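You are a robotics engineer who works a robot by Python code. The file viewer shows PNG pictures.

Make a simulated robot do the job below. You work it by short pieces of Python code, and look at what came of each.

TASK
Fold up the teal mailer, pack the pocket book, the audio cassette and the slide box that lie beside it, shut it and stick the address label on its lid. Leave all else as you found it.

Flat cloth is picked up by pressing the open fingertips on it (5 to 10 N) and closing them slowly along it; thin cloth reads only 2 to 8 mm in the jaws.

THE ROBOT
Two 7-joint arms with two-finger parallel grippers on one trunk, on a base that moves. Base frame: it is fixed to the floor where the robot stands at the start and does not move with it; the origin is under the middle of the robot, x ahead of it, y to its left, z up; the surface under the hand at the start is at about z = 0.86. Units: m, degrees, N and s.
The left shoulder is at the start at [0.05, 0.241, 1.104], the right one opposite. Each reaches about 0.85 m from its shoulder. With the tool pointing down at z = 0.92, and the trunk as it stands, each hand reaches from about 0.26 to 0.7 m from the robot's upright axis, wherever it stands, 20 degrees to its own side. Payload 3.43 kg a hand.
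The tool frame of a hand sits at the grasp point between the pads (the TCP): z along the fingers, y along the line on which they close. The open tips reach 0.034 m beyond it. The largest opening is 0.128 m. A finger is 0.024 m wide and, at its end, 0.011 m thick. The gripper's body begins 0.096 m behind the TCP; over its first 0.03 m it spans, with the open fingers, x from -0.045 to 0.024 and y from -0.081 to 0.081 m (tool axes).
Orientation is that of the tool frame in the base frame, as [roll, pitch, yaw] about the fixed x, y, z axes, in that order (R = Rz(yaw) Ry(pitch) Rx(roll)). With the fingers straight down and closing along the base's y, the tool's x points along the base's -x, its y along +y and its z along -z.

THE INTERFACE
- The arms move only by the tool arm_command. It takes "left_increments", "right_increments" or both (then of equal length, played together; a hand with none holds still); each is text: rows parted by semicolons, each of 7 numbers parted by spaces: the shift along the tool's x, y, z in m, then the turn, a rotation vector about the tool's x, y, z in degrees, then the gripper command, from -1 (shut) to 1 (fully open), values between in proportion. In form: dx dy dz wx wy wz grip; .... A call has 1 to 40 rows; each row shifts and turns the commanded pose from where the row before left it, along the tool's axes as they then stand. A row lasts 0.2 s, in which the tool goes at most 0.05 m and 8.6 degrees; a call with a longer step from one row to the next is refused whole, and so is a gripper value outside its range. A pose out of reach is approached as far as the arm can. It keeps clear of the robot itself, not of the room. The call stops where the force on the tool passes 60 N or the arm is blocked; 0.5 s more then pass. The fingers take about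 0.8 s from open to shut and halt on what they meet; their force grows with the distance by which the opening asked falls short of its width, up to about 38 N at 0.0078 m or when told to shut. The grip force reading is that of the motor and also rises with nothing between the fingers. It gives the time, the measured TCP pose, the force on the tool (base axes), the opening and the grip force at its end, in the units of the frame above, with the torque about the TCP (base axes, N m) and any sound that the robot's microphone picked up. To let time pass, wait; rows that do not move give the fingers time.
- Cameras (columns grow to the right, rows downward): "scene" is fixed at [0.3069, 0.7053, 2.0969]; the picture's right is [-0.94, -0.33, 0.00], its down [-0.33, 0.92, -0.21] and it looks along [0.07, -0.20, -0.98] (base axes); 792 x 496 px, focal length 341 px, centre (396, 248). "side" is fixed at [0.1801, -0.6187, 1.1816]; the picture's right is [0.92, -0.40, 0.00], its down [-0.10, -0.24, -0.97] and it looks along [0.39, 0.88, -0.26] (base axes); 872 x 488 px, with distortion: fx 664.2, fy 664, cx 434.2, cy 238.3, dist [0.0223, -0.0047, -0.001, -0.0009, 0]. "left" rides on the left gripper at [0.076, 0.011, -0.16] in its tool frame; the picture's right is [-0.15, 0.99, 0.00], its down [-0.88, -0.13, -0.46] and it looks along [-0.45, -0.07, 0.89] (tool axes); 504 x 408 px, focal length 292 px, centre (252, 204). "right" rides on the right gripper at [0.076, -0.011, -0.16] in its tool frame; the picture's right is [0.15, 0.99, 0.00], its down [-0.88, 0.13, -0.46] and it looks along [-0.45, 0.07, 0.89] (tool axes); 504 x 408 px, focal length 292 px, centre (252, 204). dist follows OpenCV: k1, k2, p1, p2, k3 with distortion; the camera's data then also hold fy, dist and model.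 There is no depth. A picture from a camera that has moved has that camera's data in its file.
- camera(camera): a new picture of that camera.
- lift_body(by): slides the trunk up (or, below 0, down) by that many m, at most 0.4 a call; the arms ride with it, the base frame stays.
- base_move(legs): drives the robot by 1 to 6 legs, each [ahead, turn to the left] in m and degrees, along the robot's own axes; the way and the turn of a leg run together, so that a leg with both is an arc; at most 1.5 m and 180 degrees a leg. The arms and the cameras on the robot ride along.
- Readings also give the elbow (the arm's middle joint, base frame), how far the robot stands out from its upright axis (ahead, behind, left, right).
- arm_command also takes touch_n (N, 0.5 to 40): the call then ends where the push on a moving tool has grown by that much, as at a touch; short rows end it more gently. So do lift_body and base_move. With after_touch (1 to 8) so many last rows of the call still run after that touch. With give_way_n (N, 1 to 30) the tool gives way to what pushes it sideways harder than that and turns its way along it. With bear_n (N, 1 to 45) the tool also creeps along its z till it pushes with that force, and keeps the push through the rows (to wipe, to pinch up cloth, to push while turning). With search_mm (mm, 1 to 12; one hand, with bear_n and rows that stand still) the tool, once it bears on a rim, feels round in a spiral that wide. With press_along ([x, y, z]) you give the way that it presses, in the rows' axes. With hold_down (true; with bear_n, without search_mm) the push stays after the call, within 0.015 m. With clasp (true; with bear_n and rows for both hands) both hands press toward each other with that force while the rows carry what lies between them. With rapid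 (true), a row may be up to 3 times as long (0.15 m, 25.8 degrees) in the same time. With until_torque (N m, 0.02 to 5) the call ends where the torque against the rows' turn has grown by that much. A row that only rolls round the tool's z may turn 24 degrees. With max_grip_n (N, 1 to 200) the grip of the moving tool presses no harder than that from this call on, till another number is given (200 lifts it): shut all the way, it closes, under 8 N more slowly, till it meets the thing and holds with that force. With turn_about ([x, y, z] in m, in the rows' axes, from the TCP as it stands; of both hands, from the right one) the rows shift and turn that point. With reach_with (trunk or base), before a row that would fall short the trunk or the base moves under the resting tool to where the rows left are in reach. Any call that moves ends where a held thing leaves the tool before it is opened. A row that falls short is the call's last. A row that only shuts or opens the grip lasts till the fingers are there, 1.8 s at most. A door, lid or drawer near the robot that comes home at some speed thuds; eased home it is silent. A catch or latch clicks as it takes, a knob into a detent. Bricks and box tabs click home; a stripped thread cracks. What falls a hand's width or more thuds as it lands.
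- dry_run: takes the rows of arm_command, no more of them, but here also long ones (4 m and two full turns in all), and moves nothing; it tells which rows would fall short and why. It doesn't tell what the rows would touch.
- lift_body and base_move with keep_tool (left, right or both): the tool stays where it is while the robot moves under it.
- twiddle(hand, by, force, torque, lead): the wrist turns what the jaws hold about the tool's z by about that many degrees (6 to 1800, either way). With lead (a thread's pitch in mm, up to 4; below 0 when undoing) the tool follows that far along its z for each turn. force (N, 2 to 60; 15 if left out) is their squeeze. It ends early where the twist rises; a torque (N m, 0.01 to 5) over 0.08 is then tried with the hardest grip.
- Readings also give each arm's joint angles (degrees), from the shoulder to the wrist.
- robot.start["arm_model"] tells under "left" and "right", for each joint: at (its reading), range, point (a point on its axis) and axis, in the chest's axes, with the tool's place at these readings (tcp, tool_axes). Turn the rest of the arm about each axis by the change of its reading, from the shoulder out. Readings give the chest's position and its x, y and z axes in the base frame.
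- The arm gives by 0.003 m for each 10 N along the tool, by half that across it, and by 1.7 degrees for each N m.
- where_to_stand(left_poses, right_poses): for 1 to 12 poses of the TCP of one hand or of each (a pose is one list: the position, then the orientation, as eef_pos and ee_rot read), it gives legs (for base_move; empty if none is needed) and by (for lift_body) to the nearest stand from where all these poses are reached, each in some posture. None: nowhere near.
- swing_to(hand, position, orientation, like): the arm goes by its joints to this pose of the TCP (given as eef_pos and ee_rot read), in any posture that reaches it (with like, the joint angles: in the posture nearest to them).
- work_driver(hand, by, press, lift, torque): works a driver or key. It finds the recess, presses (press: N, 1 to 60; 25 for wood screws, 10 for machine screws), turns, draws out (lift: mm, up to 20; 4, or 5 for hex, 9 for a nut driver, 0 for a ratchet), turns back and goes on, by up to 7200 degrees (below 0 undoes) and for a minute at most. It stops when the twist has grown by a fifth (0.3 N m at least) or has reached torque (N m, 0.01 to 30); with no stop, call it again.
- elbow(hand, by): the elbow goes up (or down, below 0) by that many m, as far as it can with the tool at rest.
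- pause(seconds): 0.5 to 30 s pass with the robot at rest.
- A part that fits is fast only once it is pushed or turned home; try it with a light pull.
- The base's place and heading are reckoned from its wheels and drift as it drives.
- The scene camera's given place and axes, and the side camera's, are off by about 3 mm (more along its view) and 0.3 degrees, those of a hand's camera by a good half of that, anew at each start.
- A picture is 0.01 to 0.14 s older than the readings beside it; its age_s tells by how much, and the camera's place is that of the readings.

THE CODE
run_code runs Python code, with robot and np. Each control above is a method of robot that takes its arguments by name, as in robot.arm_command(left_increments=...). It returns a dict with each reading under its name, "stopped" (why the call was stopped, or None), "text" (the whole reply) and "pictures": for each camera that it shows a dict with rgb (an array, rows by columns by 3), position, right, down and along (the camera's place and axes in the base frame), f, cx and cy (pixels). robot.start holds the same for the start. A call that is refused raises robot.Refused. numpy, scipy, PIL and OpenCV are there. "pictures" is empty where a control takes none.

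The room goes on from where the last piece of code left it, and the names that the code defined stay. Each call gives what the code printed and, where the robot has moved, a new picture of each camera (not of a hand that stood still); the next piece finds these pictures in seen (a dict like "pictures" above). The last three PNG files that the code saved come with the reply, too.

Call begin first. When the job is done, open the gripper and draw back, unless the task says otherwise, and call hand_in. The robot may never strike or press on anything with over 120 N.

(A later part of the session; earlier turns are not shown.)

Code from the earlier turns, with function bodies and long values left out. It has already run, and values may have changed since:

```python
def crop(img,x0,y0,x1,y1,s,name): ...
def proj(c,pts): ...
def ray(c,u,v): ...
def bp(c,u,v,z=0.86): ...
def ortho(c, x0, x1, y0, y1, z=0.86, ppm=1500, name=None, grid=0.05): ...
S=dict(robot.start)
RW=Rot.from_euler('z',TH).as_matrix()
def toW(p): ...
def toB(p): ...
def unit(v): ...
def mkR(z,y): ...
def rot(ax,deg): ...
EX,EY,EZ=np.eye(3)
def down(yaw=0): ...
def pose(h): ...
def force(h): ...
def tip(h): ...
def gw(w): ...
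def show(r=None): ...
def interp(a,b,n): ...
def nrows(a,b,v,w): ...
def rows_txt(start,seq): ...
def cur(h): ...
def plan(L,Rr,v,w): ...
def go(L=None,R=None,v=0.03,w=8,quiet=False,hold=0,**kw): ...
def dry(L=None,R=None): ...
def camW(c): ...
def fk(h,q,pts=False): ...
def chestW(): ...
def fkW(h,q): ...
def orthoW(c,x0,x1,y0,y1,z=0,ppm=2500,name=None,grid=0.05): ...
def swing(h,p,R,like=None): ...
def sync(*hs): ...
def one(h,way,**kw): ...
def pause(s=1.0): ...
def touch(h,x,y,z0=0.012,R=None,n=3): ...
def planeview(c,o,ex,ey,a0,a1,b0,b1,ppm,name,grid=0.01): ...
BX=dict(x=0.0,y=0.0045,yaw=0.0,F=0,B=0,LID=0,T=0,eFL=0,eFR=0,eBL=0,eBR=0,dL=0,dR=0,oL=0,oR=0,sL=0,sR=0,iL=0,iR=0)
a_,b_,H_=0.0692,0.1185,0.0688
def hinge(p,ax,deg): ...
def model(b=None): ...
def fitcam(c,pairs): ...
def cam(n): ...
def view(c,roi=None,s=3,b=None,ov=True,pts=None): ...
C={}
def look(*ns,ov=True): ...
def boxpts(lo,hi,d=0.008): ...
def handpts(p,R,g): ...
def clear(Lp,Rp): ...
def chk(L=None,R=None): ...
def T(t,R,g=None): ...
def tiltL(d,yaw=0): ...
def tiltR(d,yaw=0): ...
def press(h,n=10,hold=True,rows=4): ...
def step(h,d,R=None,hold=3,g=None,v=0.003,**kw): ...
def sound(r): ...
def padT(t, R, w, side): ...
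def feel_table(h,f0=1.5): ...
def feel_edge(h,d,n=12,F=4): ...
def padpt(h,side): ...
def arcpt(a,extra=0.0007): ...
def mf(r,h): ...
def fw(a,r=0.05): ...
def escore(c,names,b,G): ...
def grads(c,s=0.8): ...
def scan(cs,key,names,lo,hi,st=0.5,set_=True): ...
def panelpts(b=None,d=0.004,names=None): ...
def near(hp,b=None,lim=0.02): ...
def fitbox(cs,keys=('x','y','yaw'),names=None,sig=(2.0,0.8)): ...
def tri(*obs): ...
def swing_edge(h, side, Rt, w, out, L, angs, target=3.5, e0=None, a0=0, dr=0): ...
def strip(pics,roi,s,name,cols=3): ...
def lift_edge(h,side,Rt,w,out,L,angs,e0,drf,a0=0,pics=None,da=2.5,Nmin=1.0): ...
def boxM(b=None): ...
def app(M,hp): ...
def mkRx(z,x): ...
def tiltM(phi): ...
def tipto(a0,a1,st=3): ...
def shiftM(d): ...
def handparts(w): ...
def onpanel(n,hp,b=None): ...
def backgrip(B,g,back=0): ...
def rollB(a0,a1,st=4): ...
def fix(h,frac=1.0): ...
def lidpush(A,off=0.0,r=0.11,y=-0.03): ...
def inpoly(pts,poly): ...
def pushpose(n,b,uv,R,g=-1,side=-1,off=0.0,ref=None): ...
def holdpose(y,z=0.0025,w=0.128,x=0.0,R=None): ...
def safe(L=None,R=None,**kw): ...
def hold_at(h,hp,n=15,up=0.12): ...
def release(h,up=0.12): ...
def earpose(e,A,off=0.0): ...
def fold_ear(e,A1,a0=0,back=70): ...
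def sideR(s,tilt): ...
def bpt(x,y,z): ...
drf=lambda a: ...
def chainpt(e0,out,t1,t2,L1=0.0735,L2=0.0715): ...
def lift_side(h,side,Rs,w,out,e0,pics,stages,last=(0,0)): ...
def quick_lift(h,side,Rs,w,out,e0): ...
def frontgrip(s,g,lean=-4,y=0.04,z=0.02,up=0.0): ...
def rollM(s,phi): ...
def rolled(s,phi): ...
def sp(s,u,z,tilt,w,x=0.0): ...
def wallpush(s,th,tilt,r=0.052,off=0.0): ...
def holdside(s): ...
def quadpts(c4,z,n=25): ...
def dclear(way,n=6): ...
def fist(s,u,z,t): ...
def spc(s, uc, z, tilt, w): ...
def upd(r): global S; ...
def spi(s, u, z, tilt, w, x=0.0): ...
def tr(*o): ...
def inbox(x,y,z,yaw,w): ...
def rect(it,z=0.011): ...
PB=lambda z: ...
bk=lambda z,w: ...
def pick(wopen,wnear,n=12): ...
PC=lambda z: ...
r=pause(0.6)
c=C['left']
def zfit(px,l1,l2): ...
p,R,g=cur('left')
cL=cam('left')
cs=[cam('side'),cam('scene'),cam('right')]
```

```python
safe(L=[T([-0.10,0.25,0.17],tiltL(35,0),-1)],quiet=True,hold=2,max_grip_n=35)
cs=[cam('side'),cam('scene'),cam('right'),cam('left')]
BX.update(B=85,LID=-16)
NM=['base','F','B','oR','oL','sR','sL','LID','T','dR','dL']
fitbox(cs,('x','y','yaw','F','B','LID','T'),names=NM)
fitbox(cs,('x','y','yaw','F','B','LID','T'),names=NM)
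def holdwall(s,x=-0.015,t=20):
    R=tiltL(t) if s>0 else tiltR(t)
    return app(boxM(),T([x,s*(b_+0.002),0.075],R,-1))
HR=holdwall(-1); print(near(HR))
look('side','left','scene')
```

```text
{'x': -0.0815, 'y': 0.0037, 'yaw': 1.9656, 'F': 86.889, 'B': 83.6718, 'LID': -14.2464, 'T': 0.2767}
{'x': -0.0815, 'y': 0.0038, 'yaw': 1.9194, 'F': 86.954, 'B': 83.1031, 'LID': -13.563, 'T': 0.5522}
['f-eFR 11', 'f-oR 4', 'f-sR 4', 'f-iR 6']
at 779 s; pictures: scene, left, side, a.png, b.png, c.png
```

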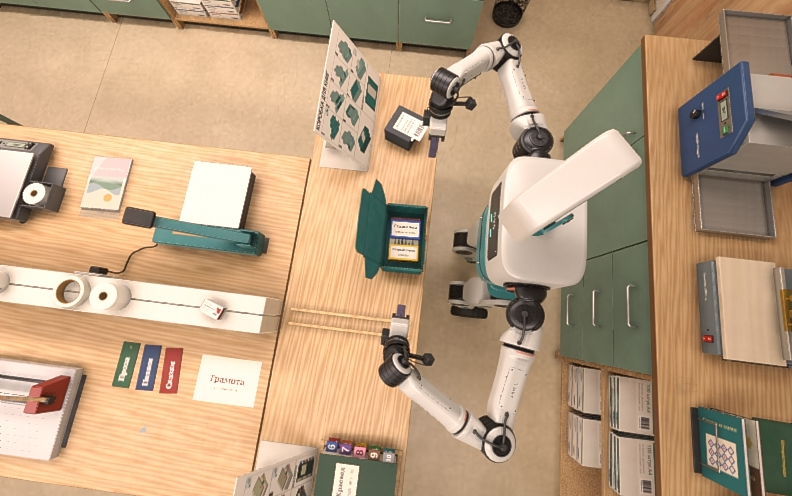

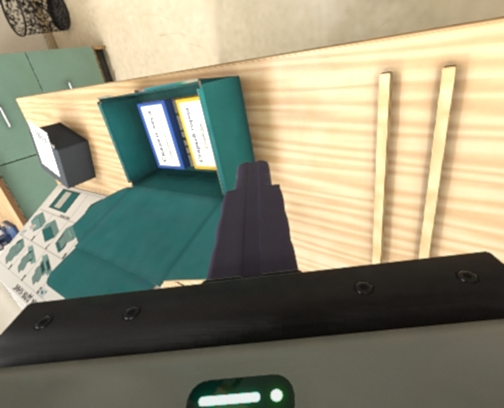

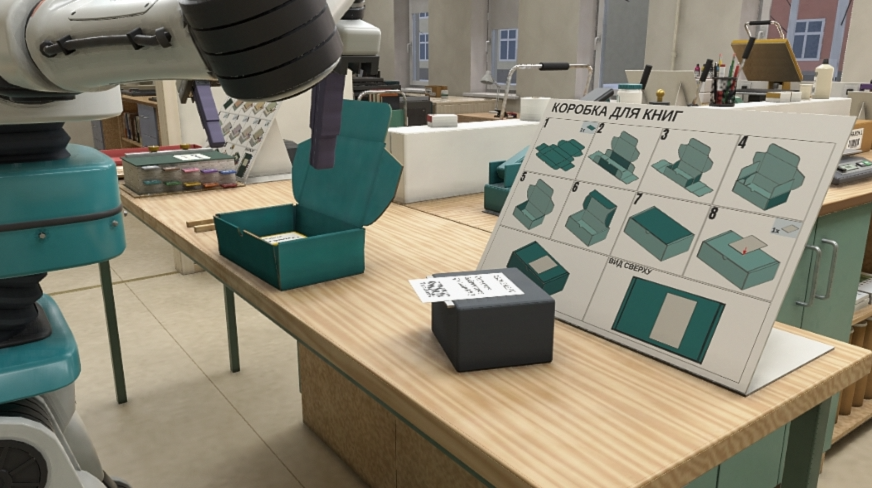

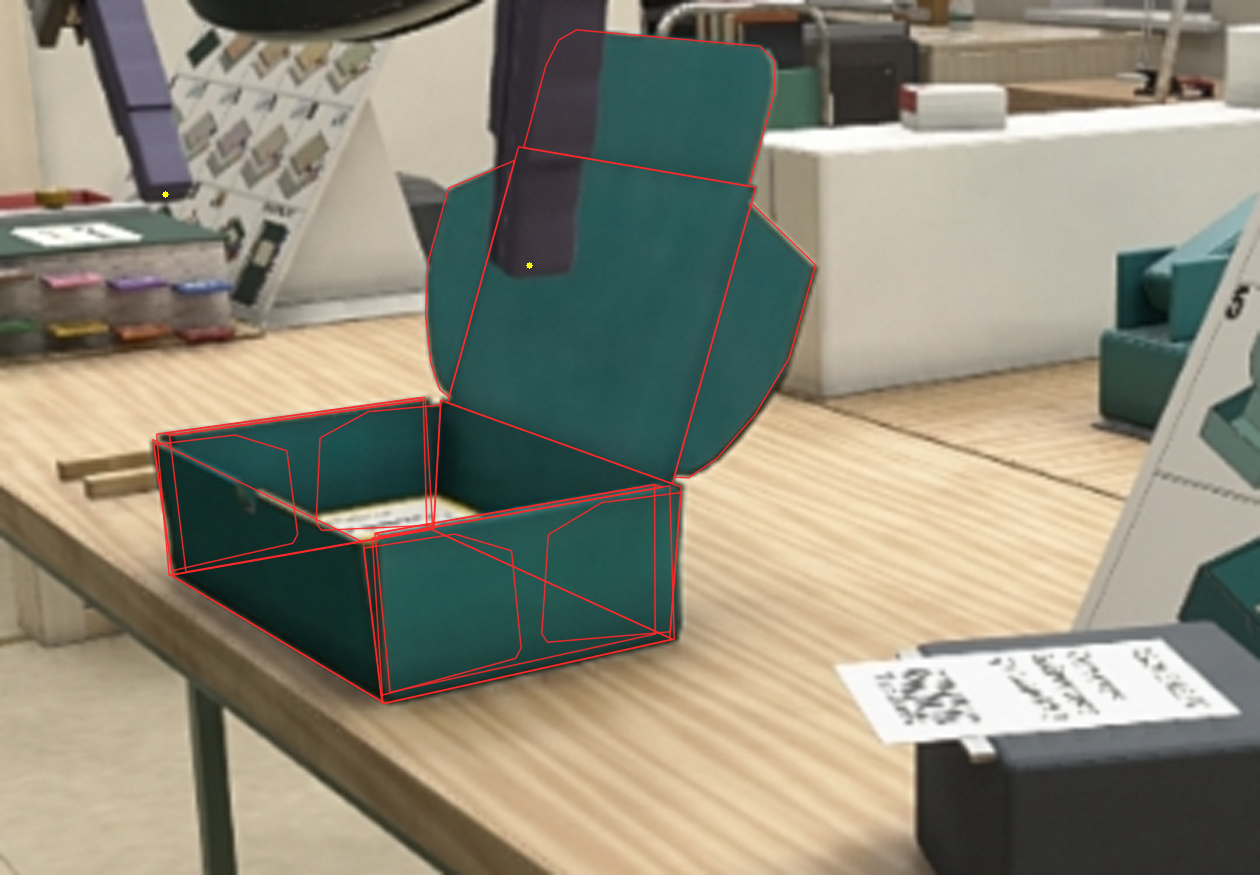

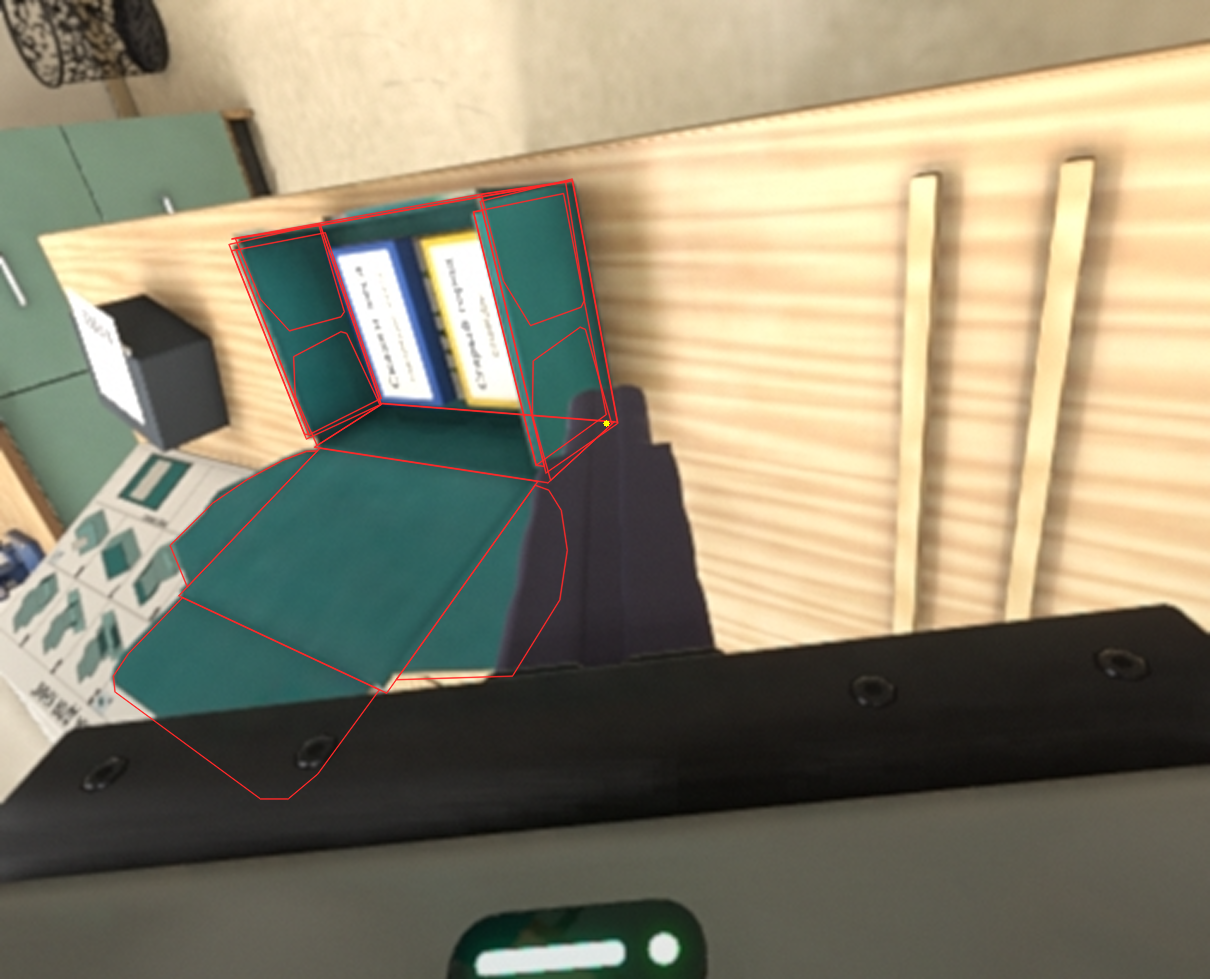

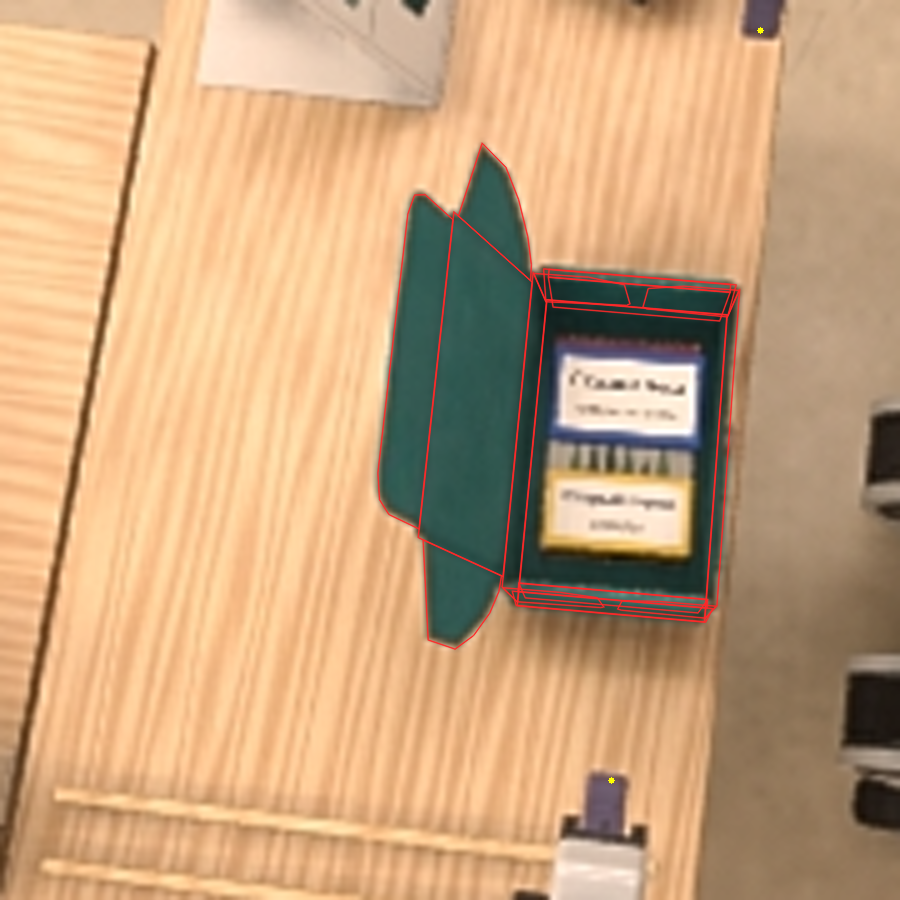

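```python
def holdwall(s,x=-0.035,tx=18,ty=8):
    R=rot(EY,-tx)@(tiltL(ty) if s>0 else tiltR(ty))
    return app(boxM(),T([x,s*(b_-0.004),0.0715+0.005],R,-1))
HR=holdwall(-1)
def tuckgrip(s,b,w,dia=0,back=0.0):
    # flat coords: tuck points along +X; tool z along -s*Y turned by dia toward the hinge
    z=np.array([-np.sin(np.radians(dia)),-s*np.cos(np.radians(dia)),0]); x=np.array([np.cos(np.radians(dia)),-s*np.sin(np.radians(dia)),0])
    R=np.column_stack([x,np.cross(z,x),z])
    return onpanel('T',T(np.array([0.2742+0.032,s*0.062,0.001])-back*z,R,gw(w)),b)
def st(phi=None,**k):
    b={**BX,**k}
    if phi is not None: b['LID']=180-b['B']-phi
    return b
print('phi now',180-BX['B']-BX['LID'])
states=[st(),st(100,B=86,T=40),st(92,B=88,T=80),st(92,B=88,T=120),st(92,B=88,T=82),st(70,B=90,T=82),st(93,B=88,T=80)]
for dia in (0,15):
    way=[tuckgrip(1,BX,0.04,dia,0.09)]+[tuckgrip(1,b,0.002,dia) for b in states]
    for b,q in zip([BX]+states,way): print(dia,round(b['LID']),round(b['T']),q[0].round(3),near(q,b),near(HR,b),clear(q,HR))
    dry(L=[T([-0.05,0.30,0.22],tiltL(60,0),gw(0.04))]+way)
dry(R=[(HR[0]+[0,0,0.08],HR[1],-1),HR])
print(way[0][1].round(2))
```

```text
phi now 110.4599
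0 -14 1 [0.048 0.194 0.227] [] ['f-eFR 6', 'f-oR 2', 'f-sR 1', 'f-iR 3'] 0.257
0 -14 1 [0.051 0.104 0.227] ['f-LID 19', 'f-T 1'] ['f-eFR 6', 'f-oR 2', 'f-sR 1', 'f-iR 3'] 0.208
0 -6 40 [-0.003  0.102  0.231] ['f-LID 19', 'f-T 1'] ['f-eFR 6', 'f-oR 2', 'f-sR 1', 'f-iR 3'] 0.166
0 0 80 [-0.04   0.101  0.213] ['f-LID 19', 'f-T 1'] ['f-eFR 6', 'f-oR 2', 'f-sR 1', 'f-iR 3'] 0.143
0 0 120 [-0.037  0.101  0.191] ['f-LID 8', 'f-T 1', 'f-dL 8'] ['f-eFR 6', 'f-oR 2', 'f-sR 1', 'f-iR 3'] 0.144
0 0 82 [-0.04   0.101  0.211] ['f-LID 19', 'f-T 1'] ['f-eFR 6', 'f-oR 2', 'f-sR 1', 'f-iR 3'] 0.143
0 20 82 [-0.093  0.099  0.191] ['f-LID 19', 'f-T 1'] ['f-eFR 6', 'f-oR 2', 'f-sR 1', 'f-iR 3'] 0.12
0 -1 80 [-0.037  0.101  0.213] ['f-LID 19', 'f-T 1'] ['f-eFR 6', 'f-oR 2', 'f-sR 1', 'f-iR 3'] 0.144
every row is in reach
15 -14 1 [0.059 0.19  0.257] [] ['f-eFR 6', 'f-oR 2', 'f-sR 1', 'f-iR 3'] 0.264
15 -14 1 [0.054 0.103 0.235] ['f-T 1'] ['f-eFR 6', 'f-oR 2', 'f-sR 1', 'f-iR 3'] 0.21
15 -6 40 [-0.007  0.101  0.239] ['f-T 1'] ['f-eFR 6', 'f-oR 2', 'f-sR 1', 'f-iR 3'] 0.164
15 0 80 [-0.048  0.1    0.214] ['f-T 1'] ['f-eFR 6', 'f-oR 2', 'f-sR 1', 'f-iR 3'] 0.141
15 0 120 [-0.044  0.1    0.187] ['f-LID 12', 'f-T 1', 'f-dL 18'] ['f-eFR 6', 'f-oR 2', 'f-sR 1', 'f-iR 3'] 0.142
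15 0 82 [-0.049  0.1    0.213] ['f-T 1'] ['f-eFR 6', 'f-oR 2', 'f-sR 1', 'f-iR 3'] 0.141
15 20 82 [-0.102  0.098  0.189] ['f-T 1'] ['f-eFR 6', 'f-oR 2', 'f-sR 1', 'f-iR 3'] 0.117
15 -1 80 [-0.046  0.1    0.215] ['f-T 1'] ['f-eFR 6', 'f-oR 2', 'f-sR 1', 'f-iR 3'] 0.142
left hand would fall short: row 7 (row 7: joint 7 at its end (1 is at the shoulder); short by 0.003 m and 4.0 degrees; another posture of the arm reaches the last pose; with reach_with the robot looks for a place from which the rows are in reach)
every row is in reach
[[ 0.34 -0.94 -0.06]
 [-0.25 -0.03 -0.97]
 [ 0.91  0.34 -0.24]]
at 779 s; pictures: scene, side
```

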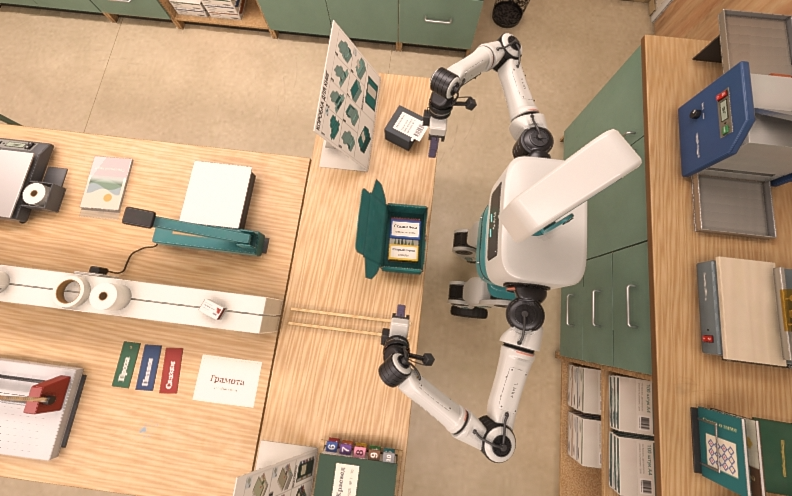

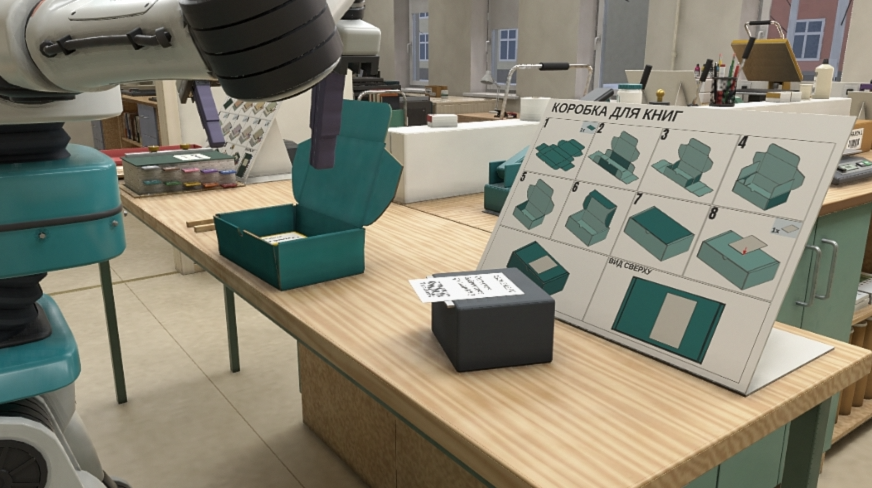

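```python
p,R,g=HR
safe(R=[(p+[0,0,0.08],R,-1),(p+[0,0,0.012],R,-1)],quiet=True,hold=1); fix('right',0.8)
go(R=[(p-[0,0,0.008],R,-1)],v=0.003,touch_n=3,quiet=True); press('right',18)
safe(L=[T([-0.05,0.30,0.22],tiltL(60,0),gw(0.04)),tuckgrip(1,BX,0.04,0,0.10),tuckgrip(1,BX,0.04,0,0.06)],hold=2); fix('left',0.8)
look('side','left','scene')
```

```text
fix right [-0.0029 -0.0027 -0.0011]
   !! {'stopped in row 6 (right hand)': "the force on the tool changed by as much as was asked; the commanded pose now lies on the row's line, as far along as the tool got"}
t 783.5 stopped None []
  l tcp [-0.0986  0.2701  0.1954] tip [-0.0986  0.2506  0.1676] z [-0.   -0.58 -0.82] y [ 0.01  0.82 -0.58] F [ 0.4 -0.6 -0.1] w 0.0 J [  69   82  -58  114  -58   82 -148]
  r tcp [-0.1236 -0.1162  0.1087] tip [-0.113  -0.1108  0.0768] z [ 0.31  0.16 -0.94] y [-0.09  0.99  0.14] F [-2.6 -0.3 17.8] w 0.0 J [  80   46  -83  141 -113   87  -90]
t 788.8 stopped None []
  l tcp [0.0486 0.1661 0.224 ] tip [0.0497 0.1321 0.2239] z [ 0.03 -1.   -0.  ] y [-0.94 -0.03  0.34] F [-0.2 -0.3 -0.7] w 0.0401 J [ 63  55 -70  76 -12  69 -77]
  r tcp [-0.1236 -0.1162  0.1087] tip [-0.1131 -0.1108  0.0768] z [ 0.31  0.16 -0.94] y [-0.09  0.99  0.14] F [-1.6 -0.1 17.5] w 0.0 J [  79   47  -83  141 -114   87  -90]
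fix left [-0.0005  0.0015 -0.0024]
at 789 s; pictures: scene, right, left, side, a.png, b.png, c.png
```

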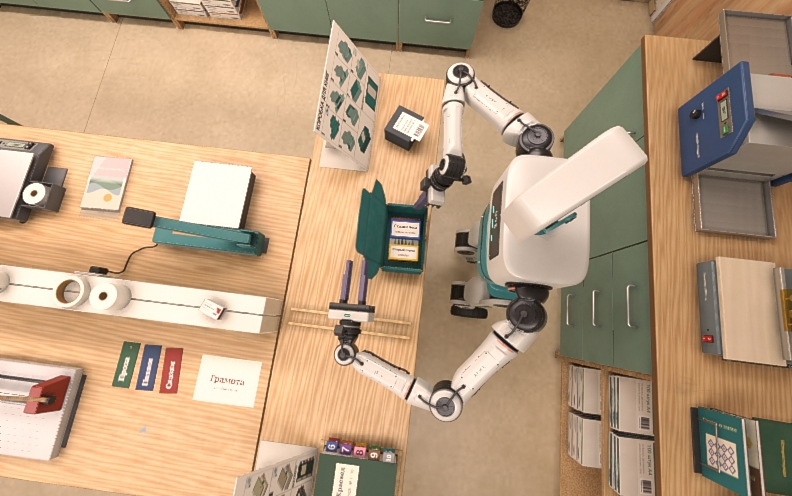

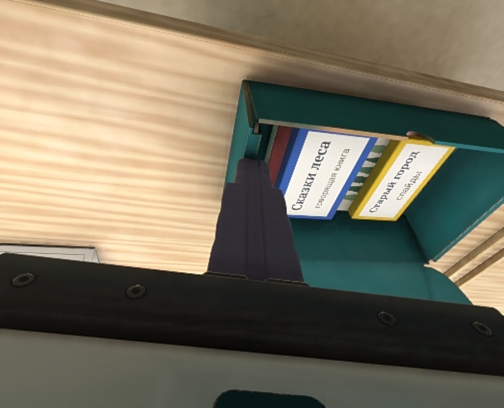

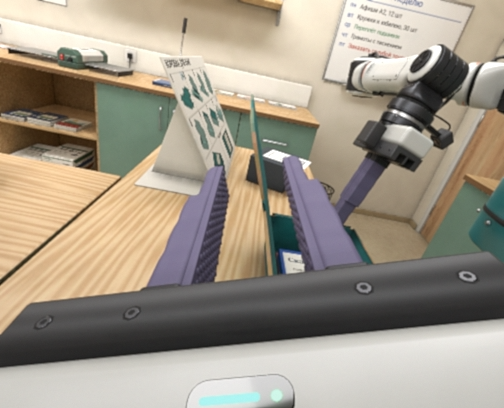

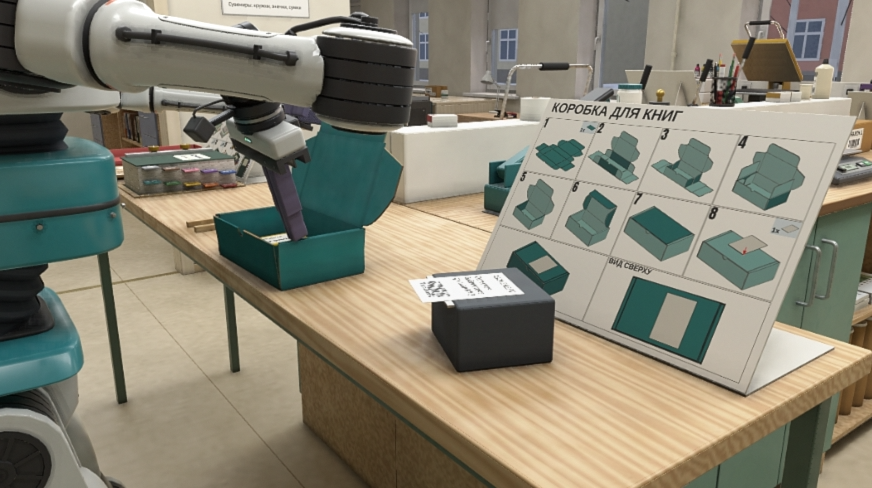

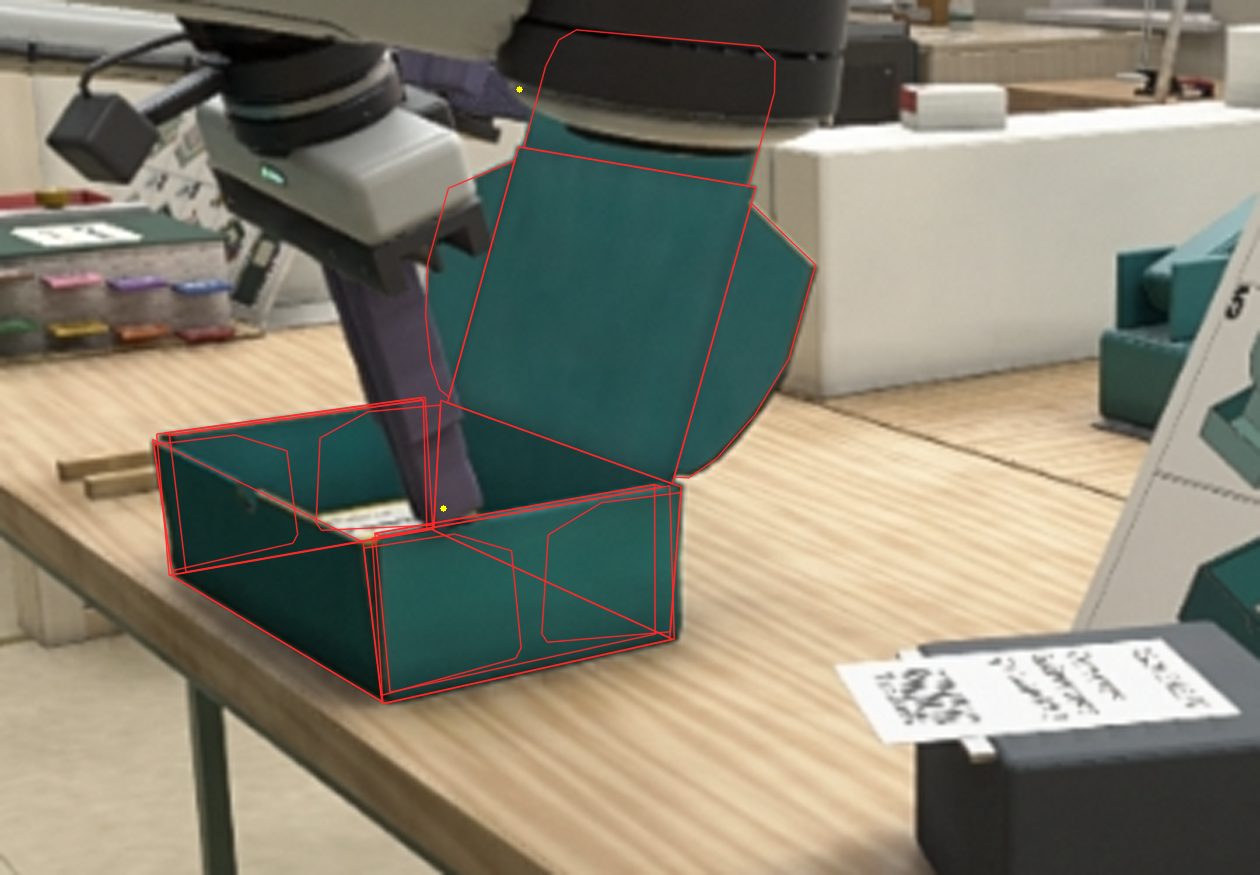

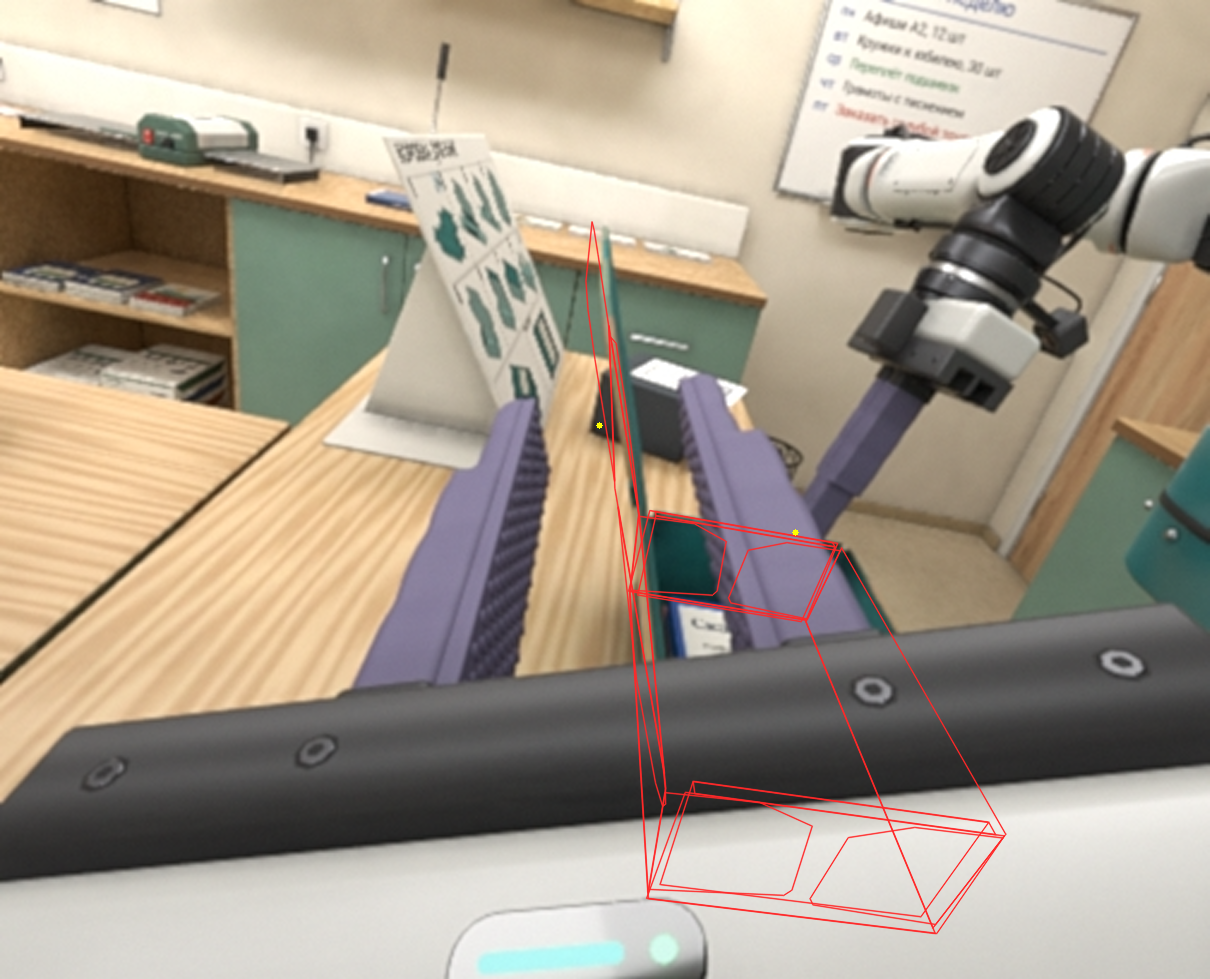

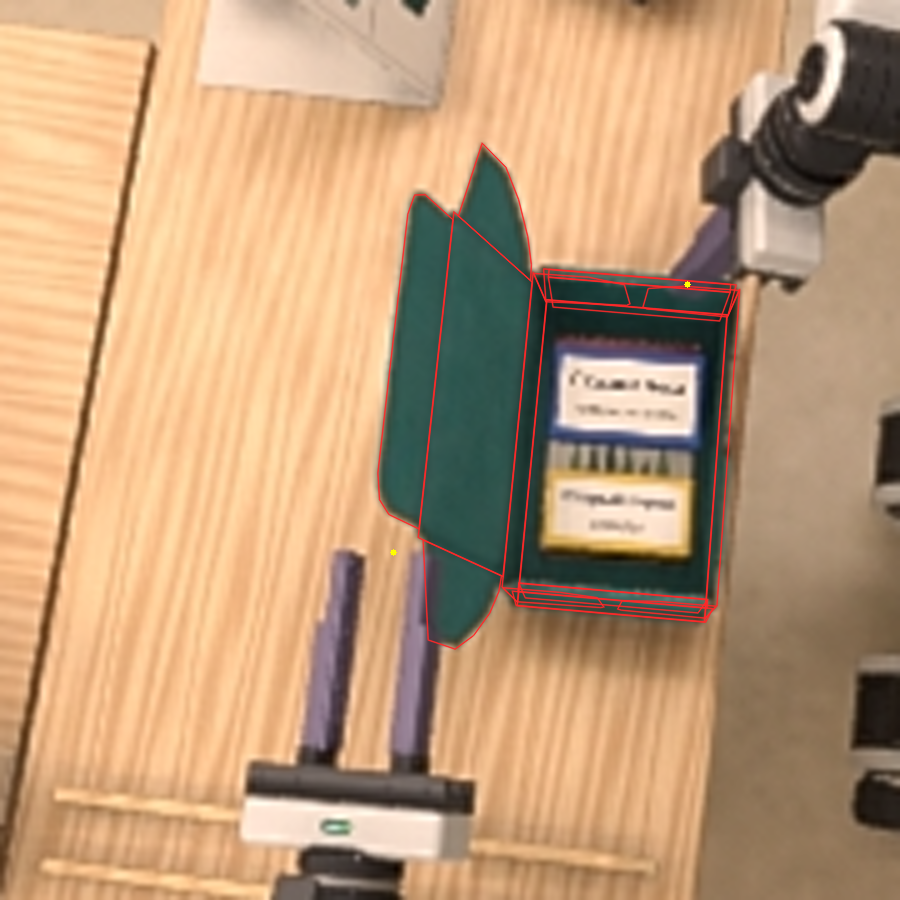

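```python
B0=dict(BX)
def lerpb(a,b,n): return [{k:a[k]+(b[k]-a[k])*(i+1)/n for k in a} for i in range(n)]
def tq(h): return (RW.T@np.array(S[h+'_torque'])).round(2)
go(L=[tuckgrip(1,B0,0.04)],v=0.015,hold=1,quiet=True); fix('left',0.7)
go(L=[tuckgrip(1,B0,0.008)],hold=3,quiet=True)
r=go(L=[tuckgrip(1,B0,0.0008)],hold=4,quiet=True); print(S['left_gripper_width'],S['left_finger_force'],mf(r,'left'))
last=B0
for b in [st(100,B=85,T=5),st(96,B=86,T=40),st(94,B=87,T=80)]:
    r=go(L=[tuckgrip(1,q,0.0008) for q in lerpb(last,b,5)],v=0.01,w=5,hold=3,quiet=True); last=b
    print(round(b['T']),r['stopped'],S['left_gripper_width'],S['left_finger_force'],mf(r,'left'),tq('left'),mf(r,'right'))
BX.update(last)
look('side','left','right')
```

```text
fix left [ 0.0004 -0.0009  0.0002]
0.0018 37.8 [-0.7 -0.2  0.3]
5 None 0.0018 37.5 [ 0.3  1.5 -0.7] [ 0.15  0.06 -0.07] [-2.4 -0.8 17.5]
40 None 0.0019 38.0 [-1.2 -1.1  2.3] [0.23 0.29 0.01] [-1.6 -0.3 17.4]
80 None 0.0019 38.4 [-0.9  0.8 -2.1] [ 0.25  0.26 -0.27] [-2.6 -1.  17.7]
at 800 s; pictures: scene, left, side, a.png, b.png, c.png
```

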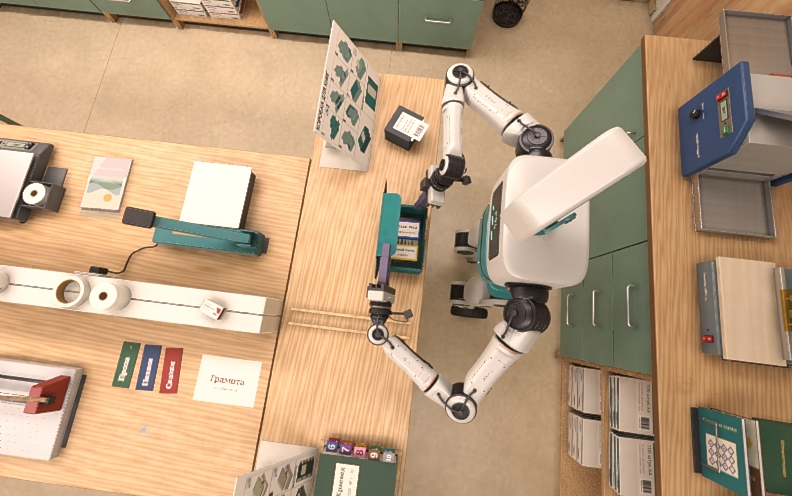

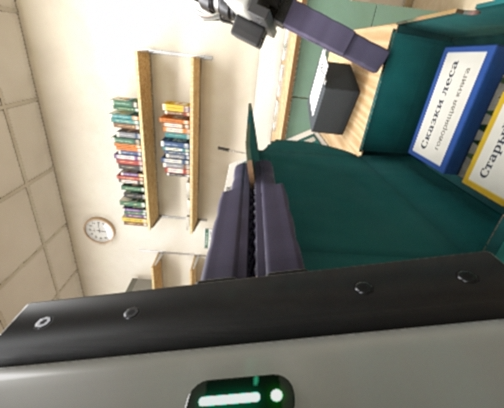

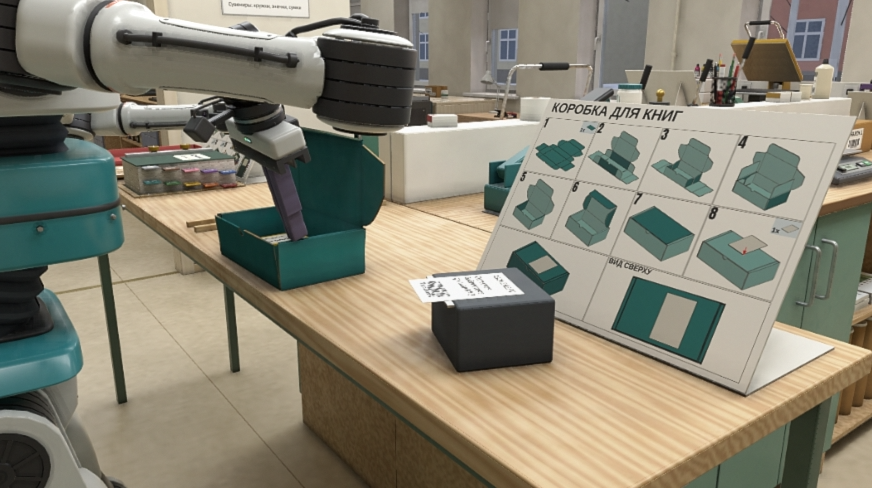

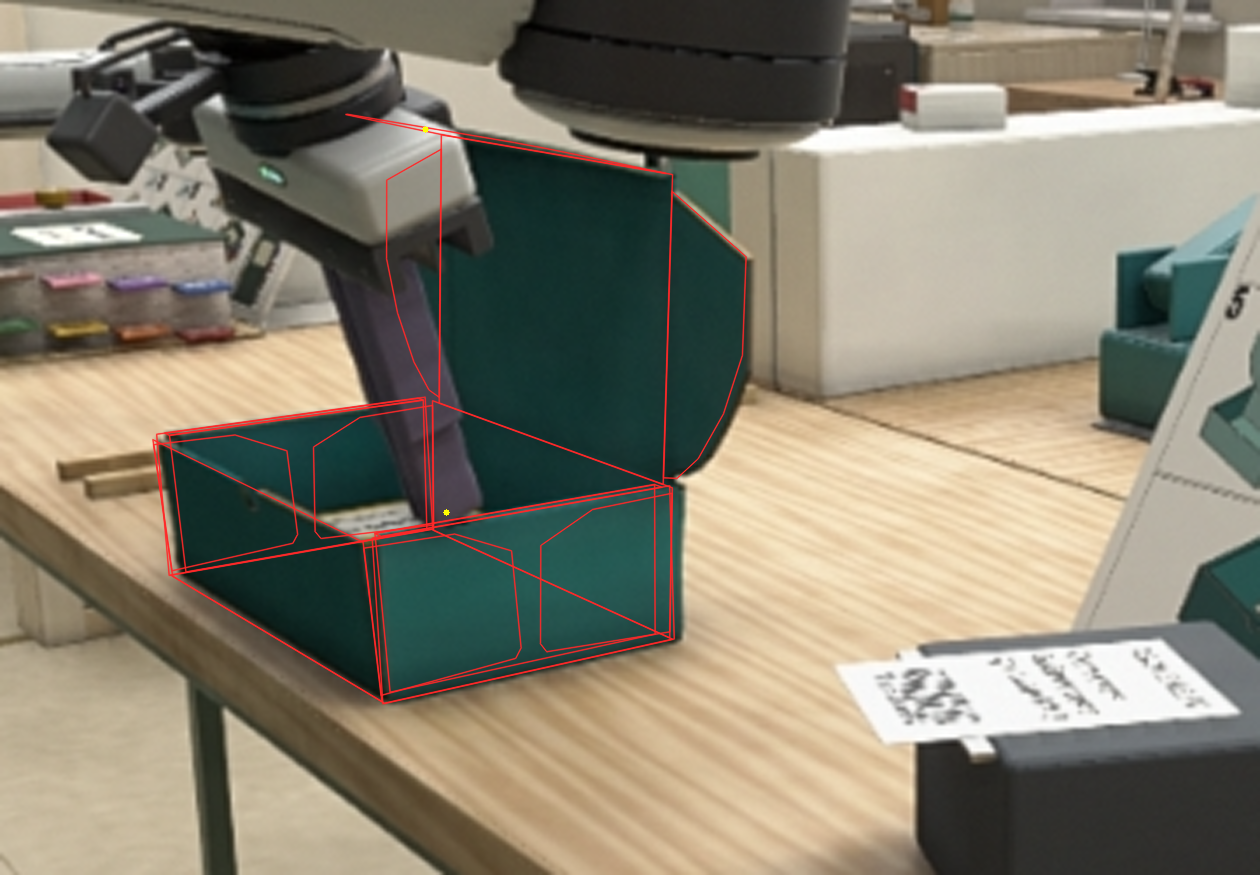

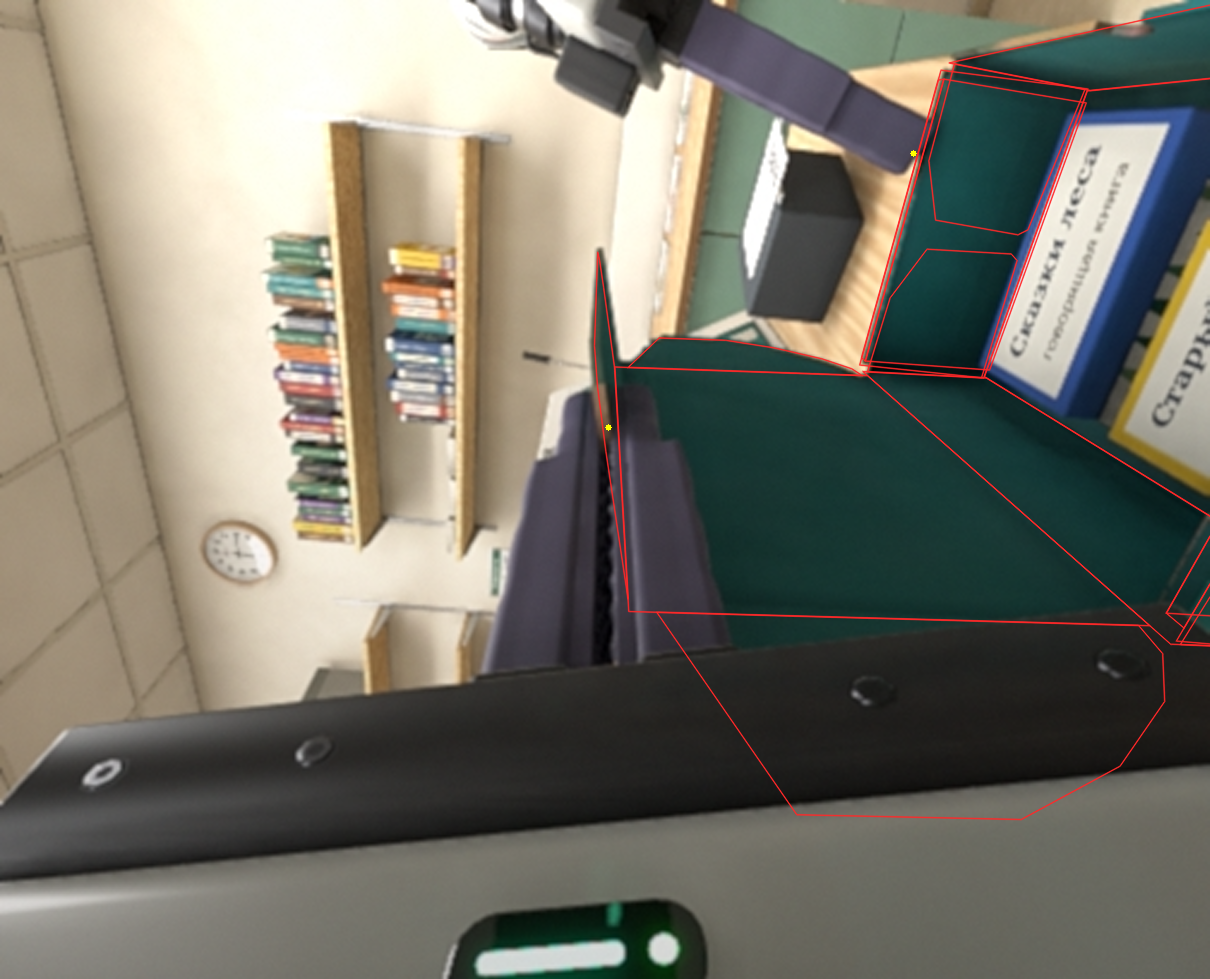

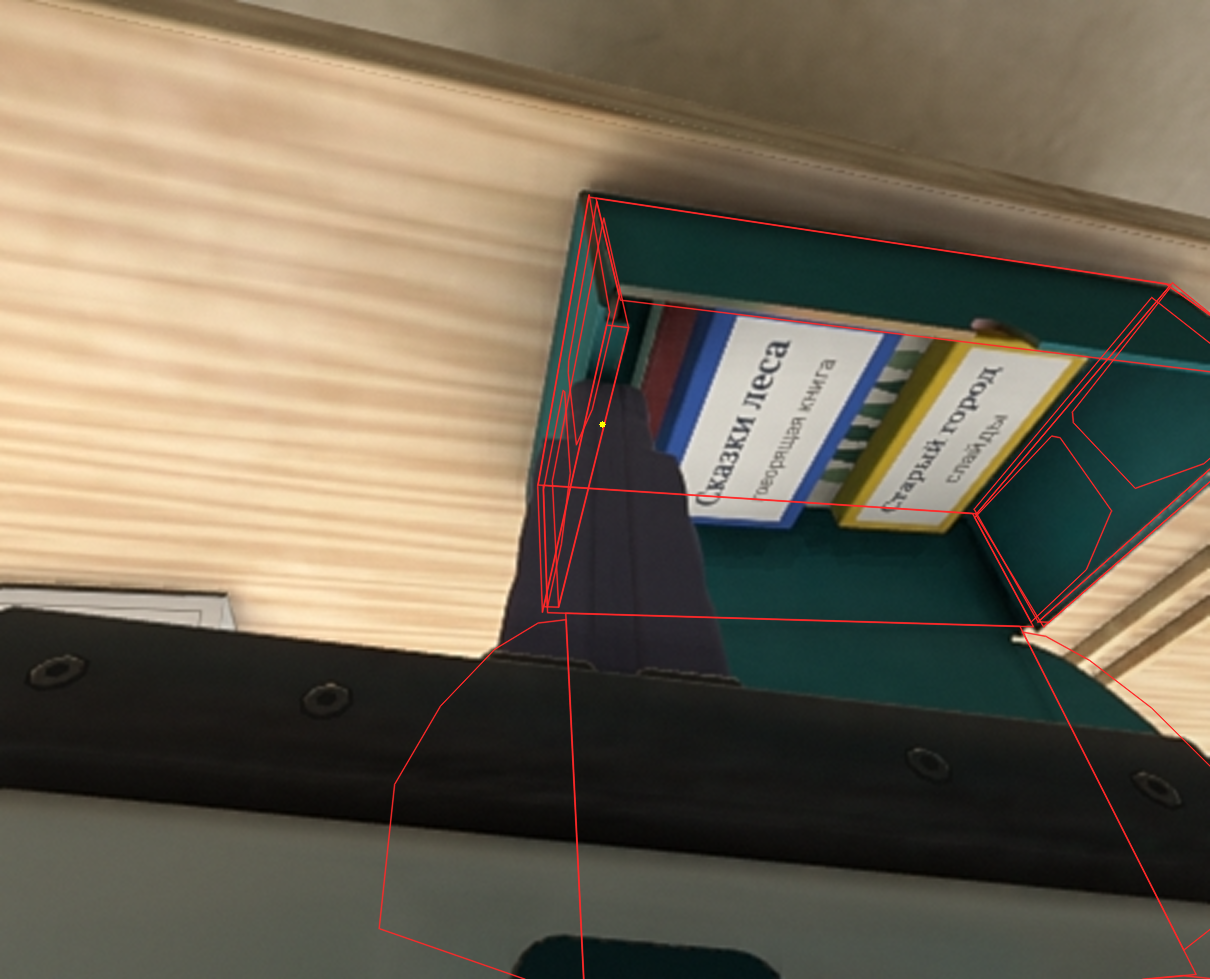

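```python
for b in [st(94,B=87,T=112),st(94,B=87,T=90),st(94,B=87,T=75),st(82,B=88.5,T=75),st(70,B=90,T=75),st(82,B=89,T=75),st(92,B=88,T=75)]:
    r=go(L=[tuckgrip(1,q,0.0008) for q in lerpb(last,b,5)],v=0.01,w=5,hold=3,quiet=True); last=b
    print(round(180-b['B']-b['LID']),round(b['T']),r['stopped'],S['left_gripper_width'],mf(r,'left'),tq('left'),mf(r,'right'))
    if r['stopped']: break
BX.update(last)
go(L=[tuckgrip(1,last,0.03)],hold=4,quiet=True)
look('left')
```

```text
94 112 None 0.0019 [-0.7 -2.  -1.3] [ 0.05  0.23 -0.06] [-2.2 -0.2 17.2]
94 90 None 0.0019 [ 0.1  0.9 -2.1] [0.23 0.16 0.01] [-2.5 -0.2 17.6]
94 75 None 0.0019 [ 0.  -0.4 -2.9] [0.19 0.12 0.03] [-2.  -0.2 17.8]
82 75 None 0.0019 [ 0.5  2.3 -1.2] [0.25 0.09 0.  ] [-2.  -1.1 17.8]
70 75 None 0.0019 [ 1.6  2.2 -1.1] [0.21 0.1  0.24] [-2.1 -1.  17.8]
82 75 None 0.0015 [ 0.1  1.1 -3. ] [0.44 0.17 0.  ] [-2.  -1.  17.8]
92 75 None 0.0015 [-1.2 -1.3 -5.7] [ 0.39  0.23 -0.07] [-1.8 -1.1 17.7]
at 817 s; pictures: scene, left, side, a.png
```

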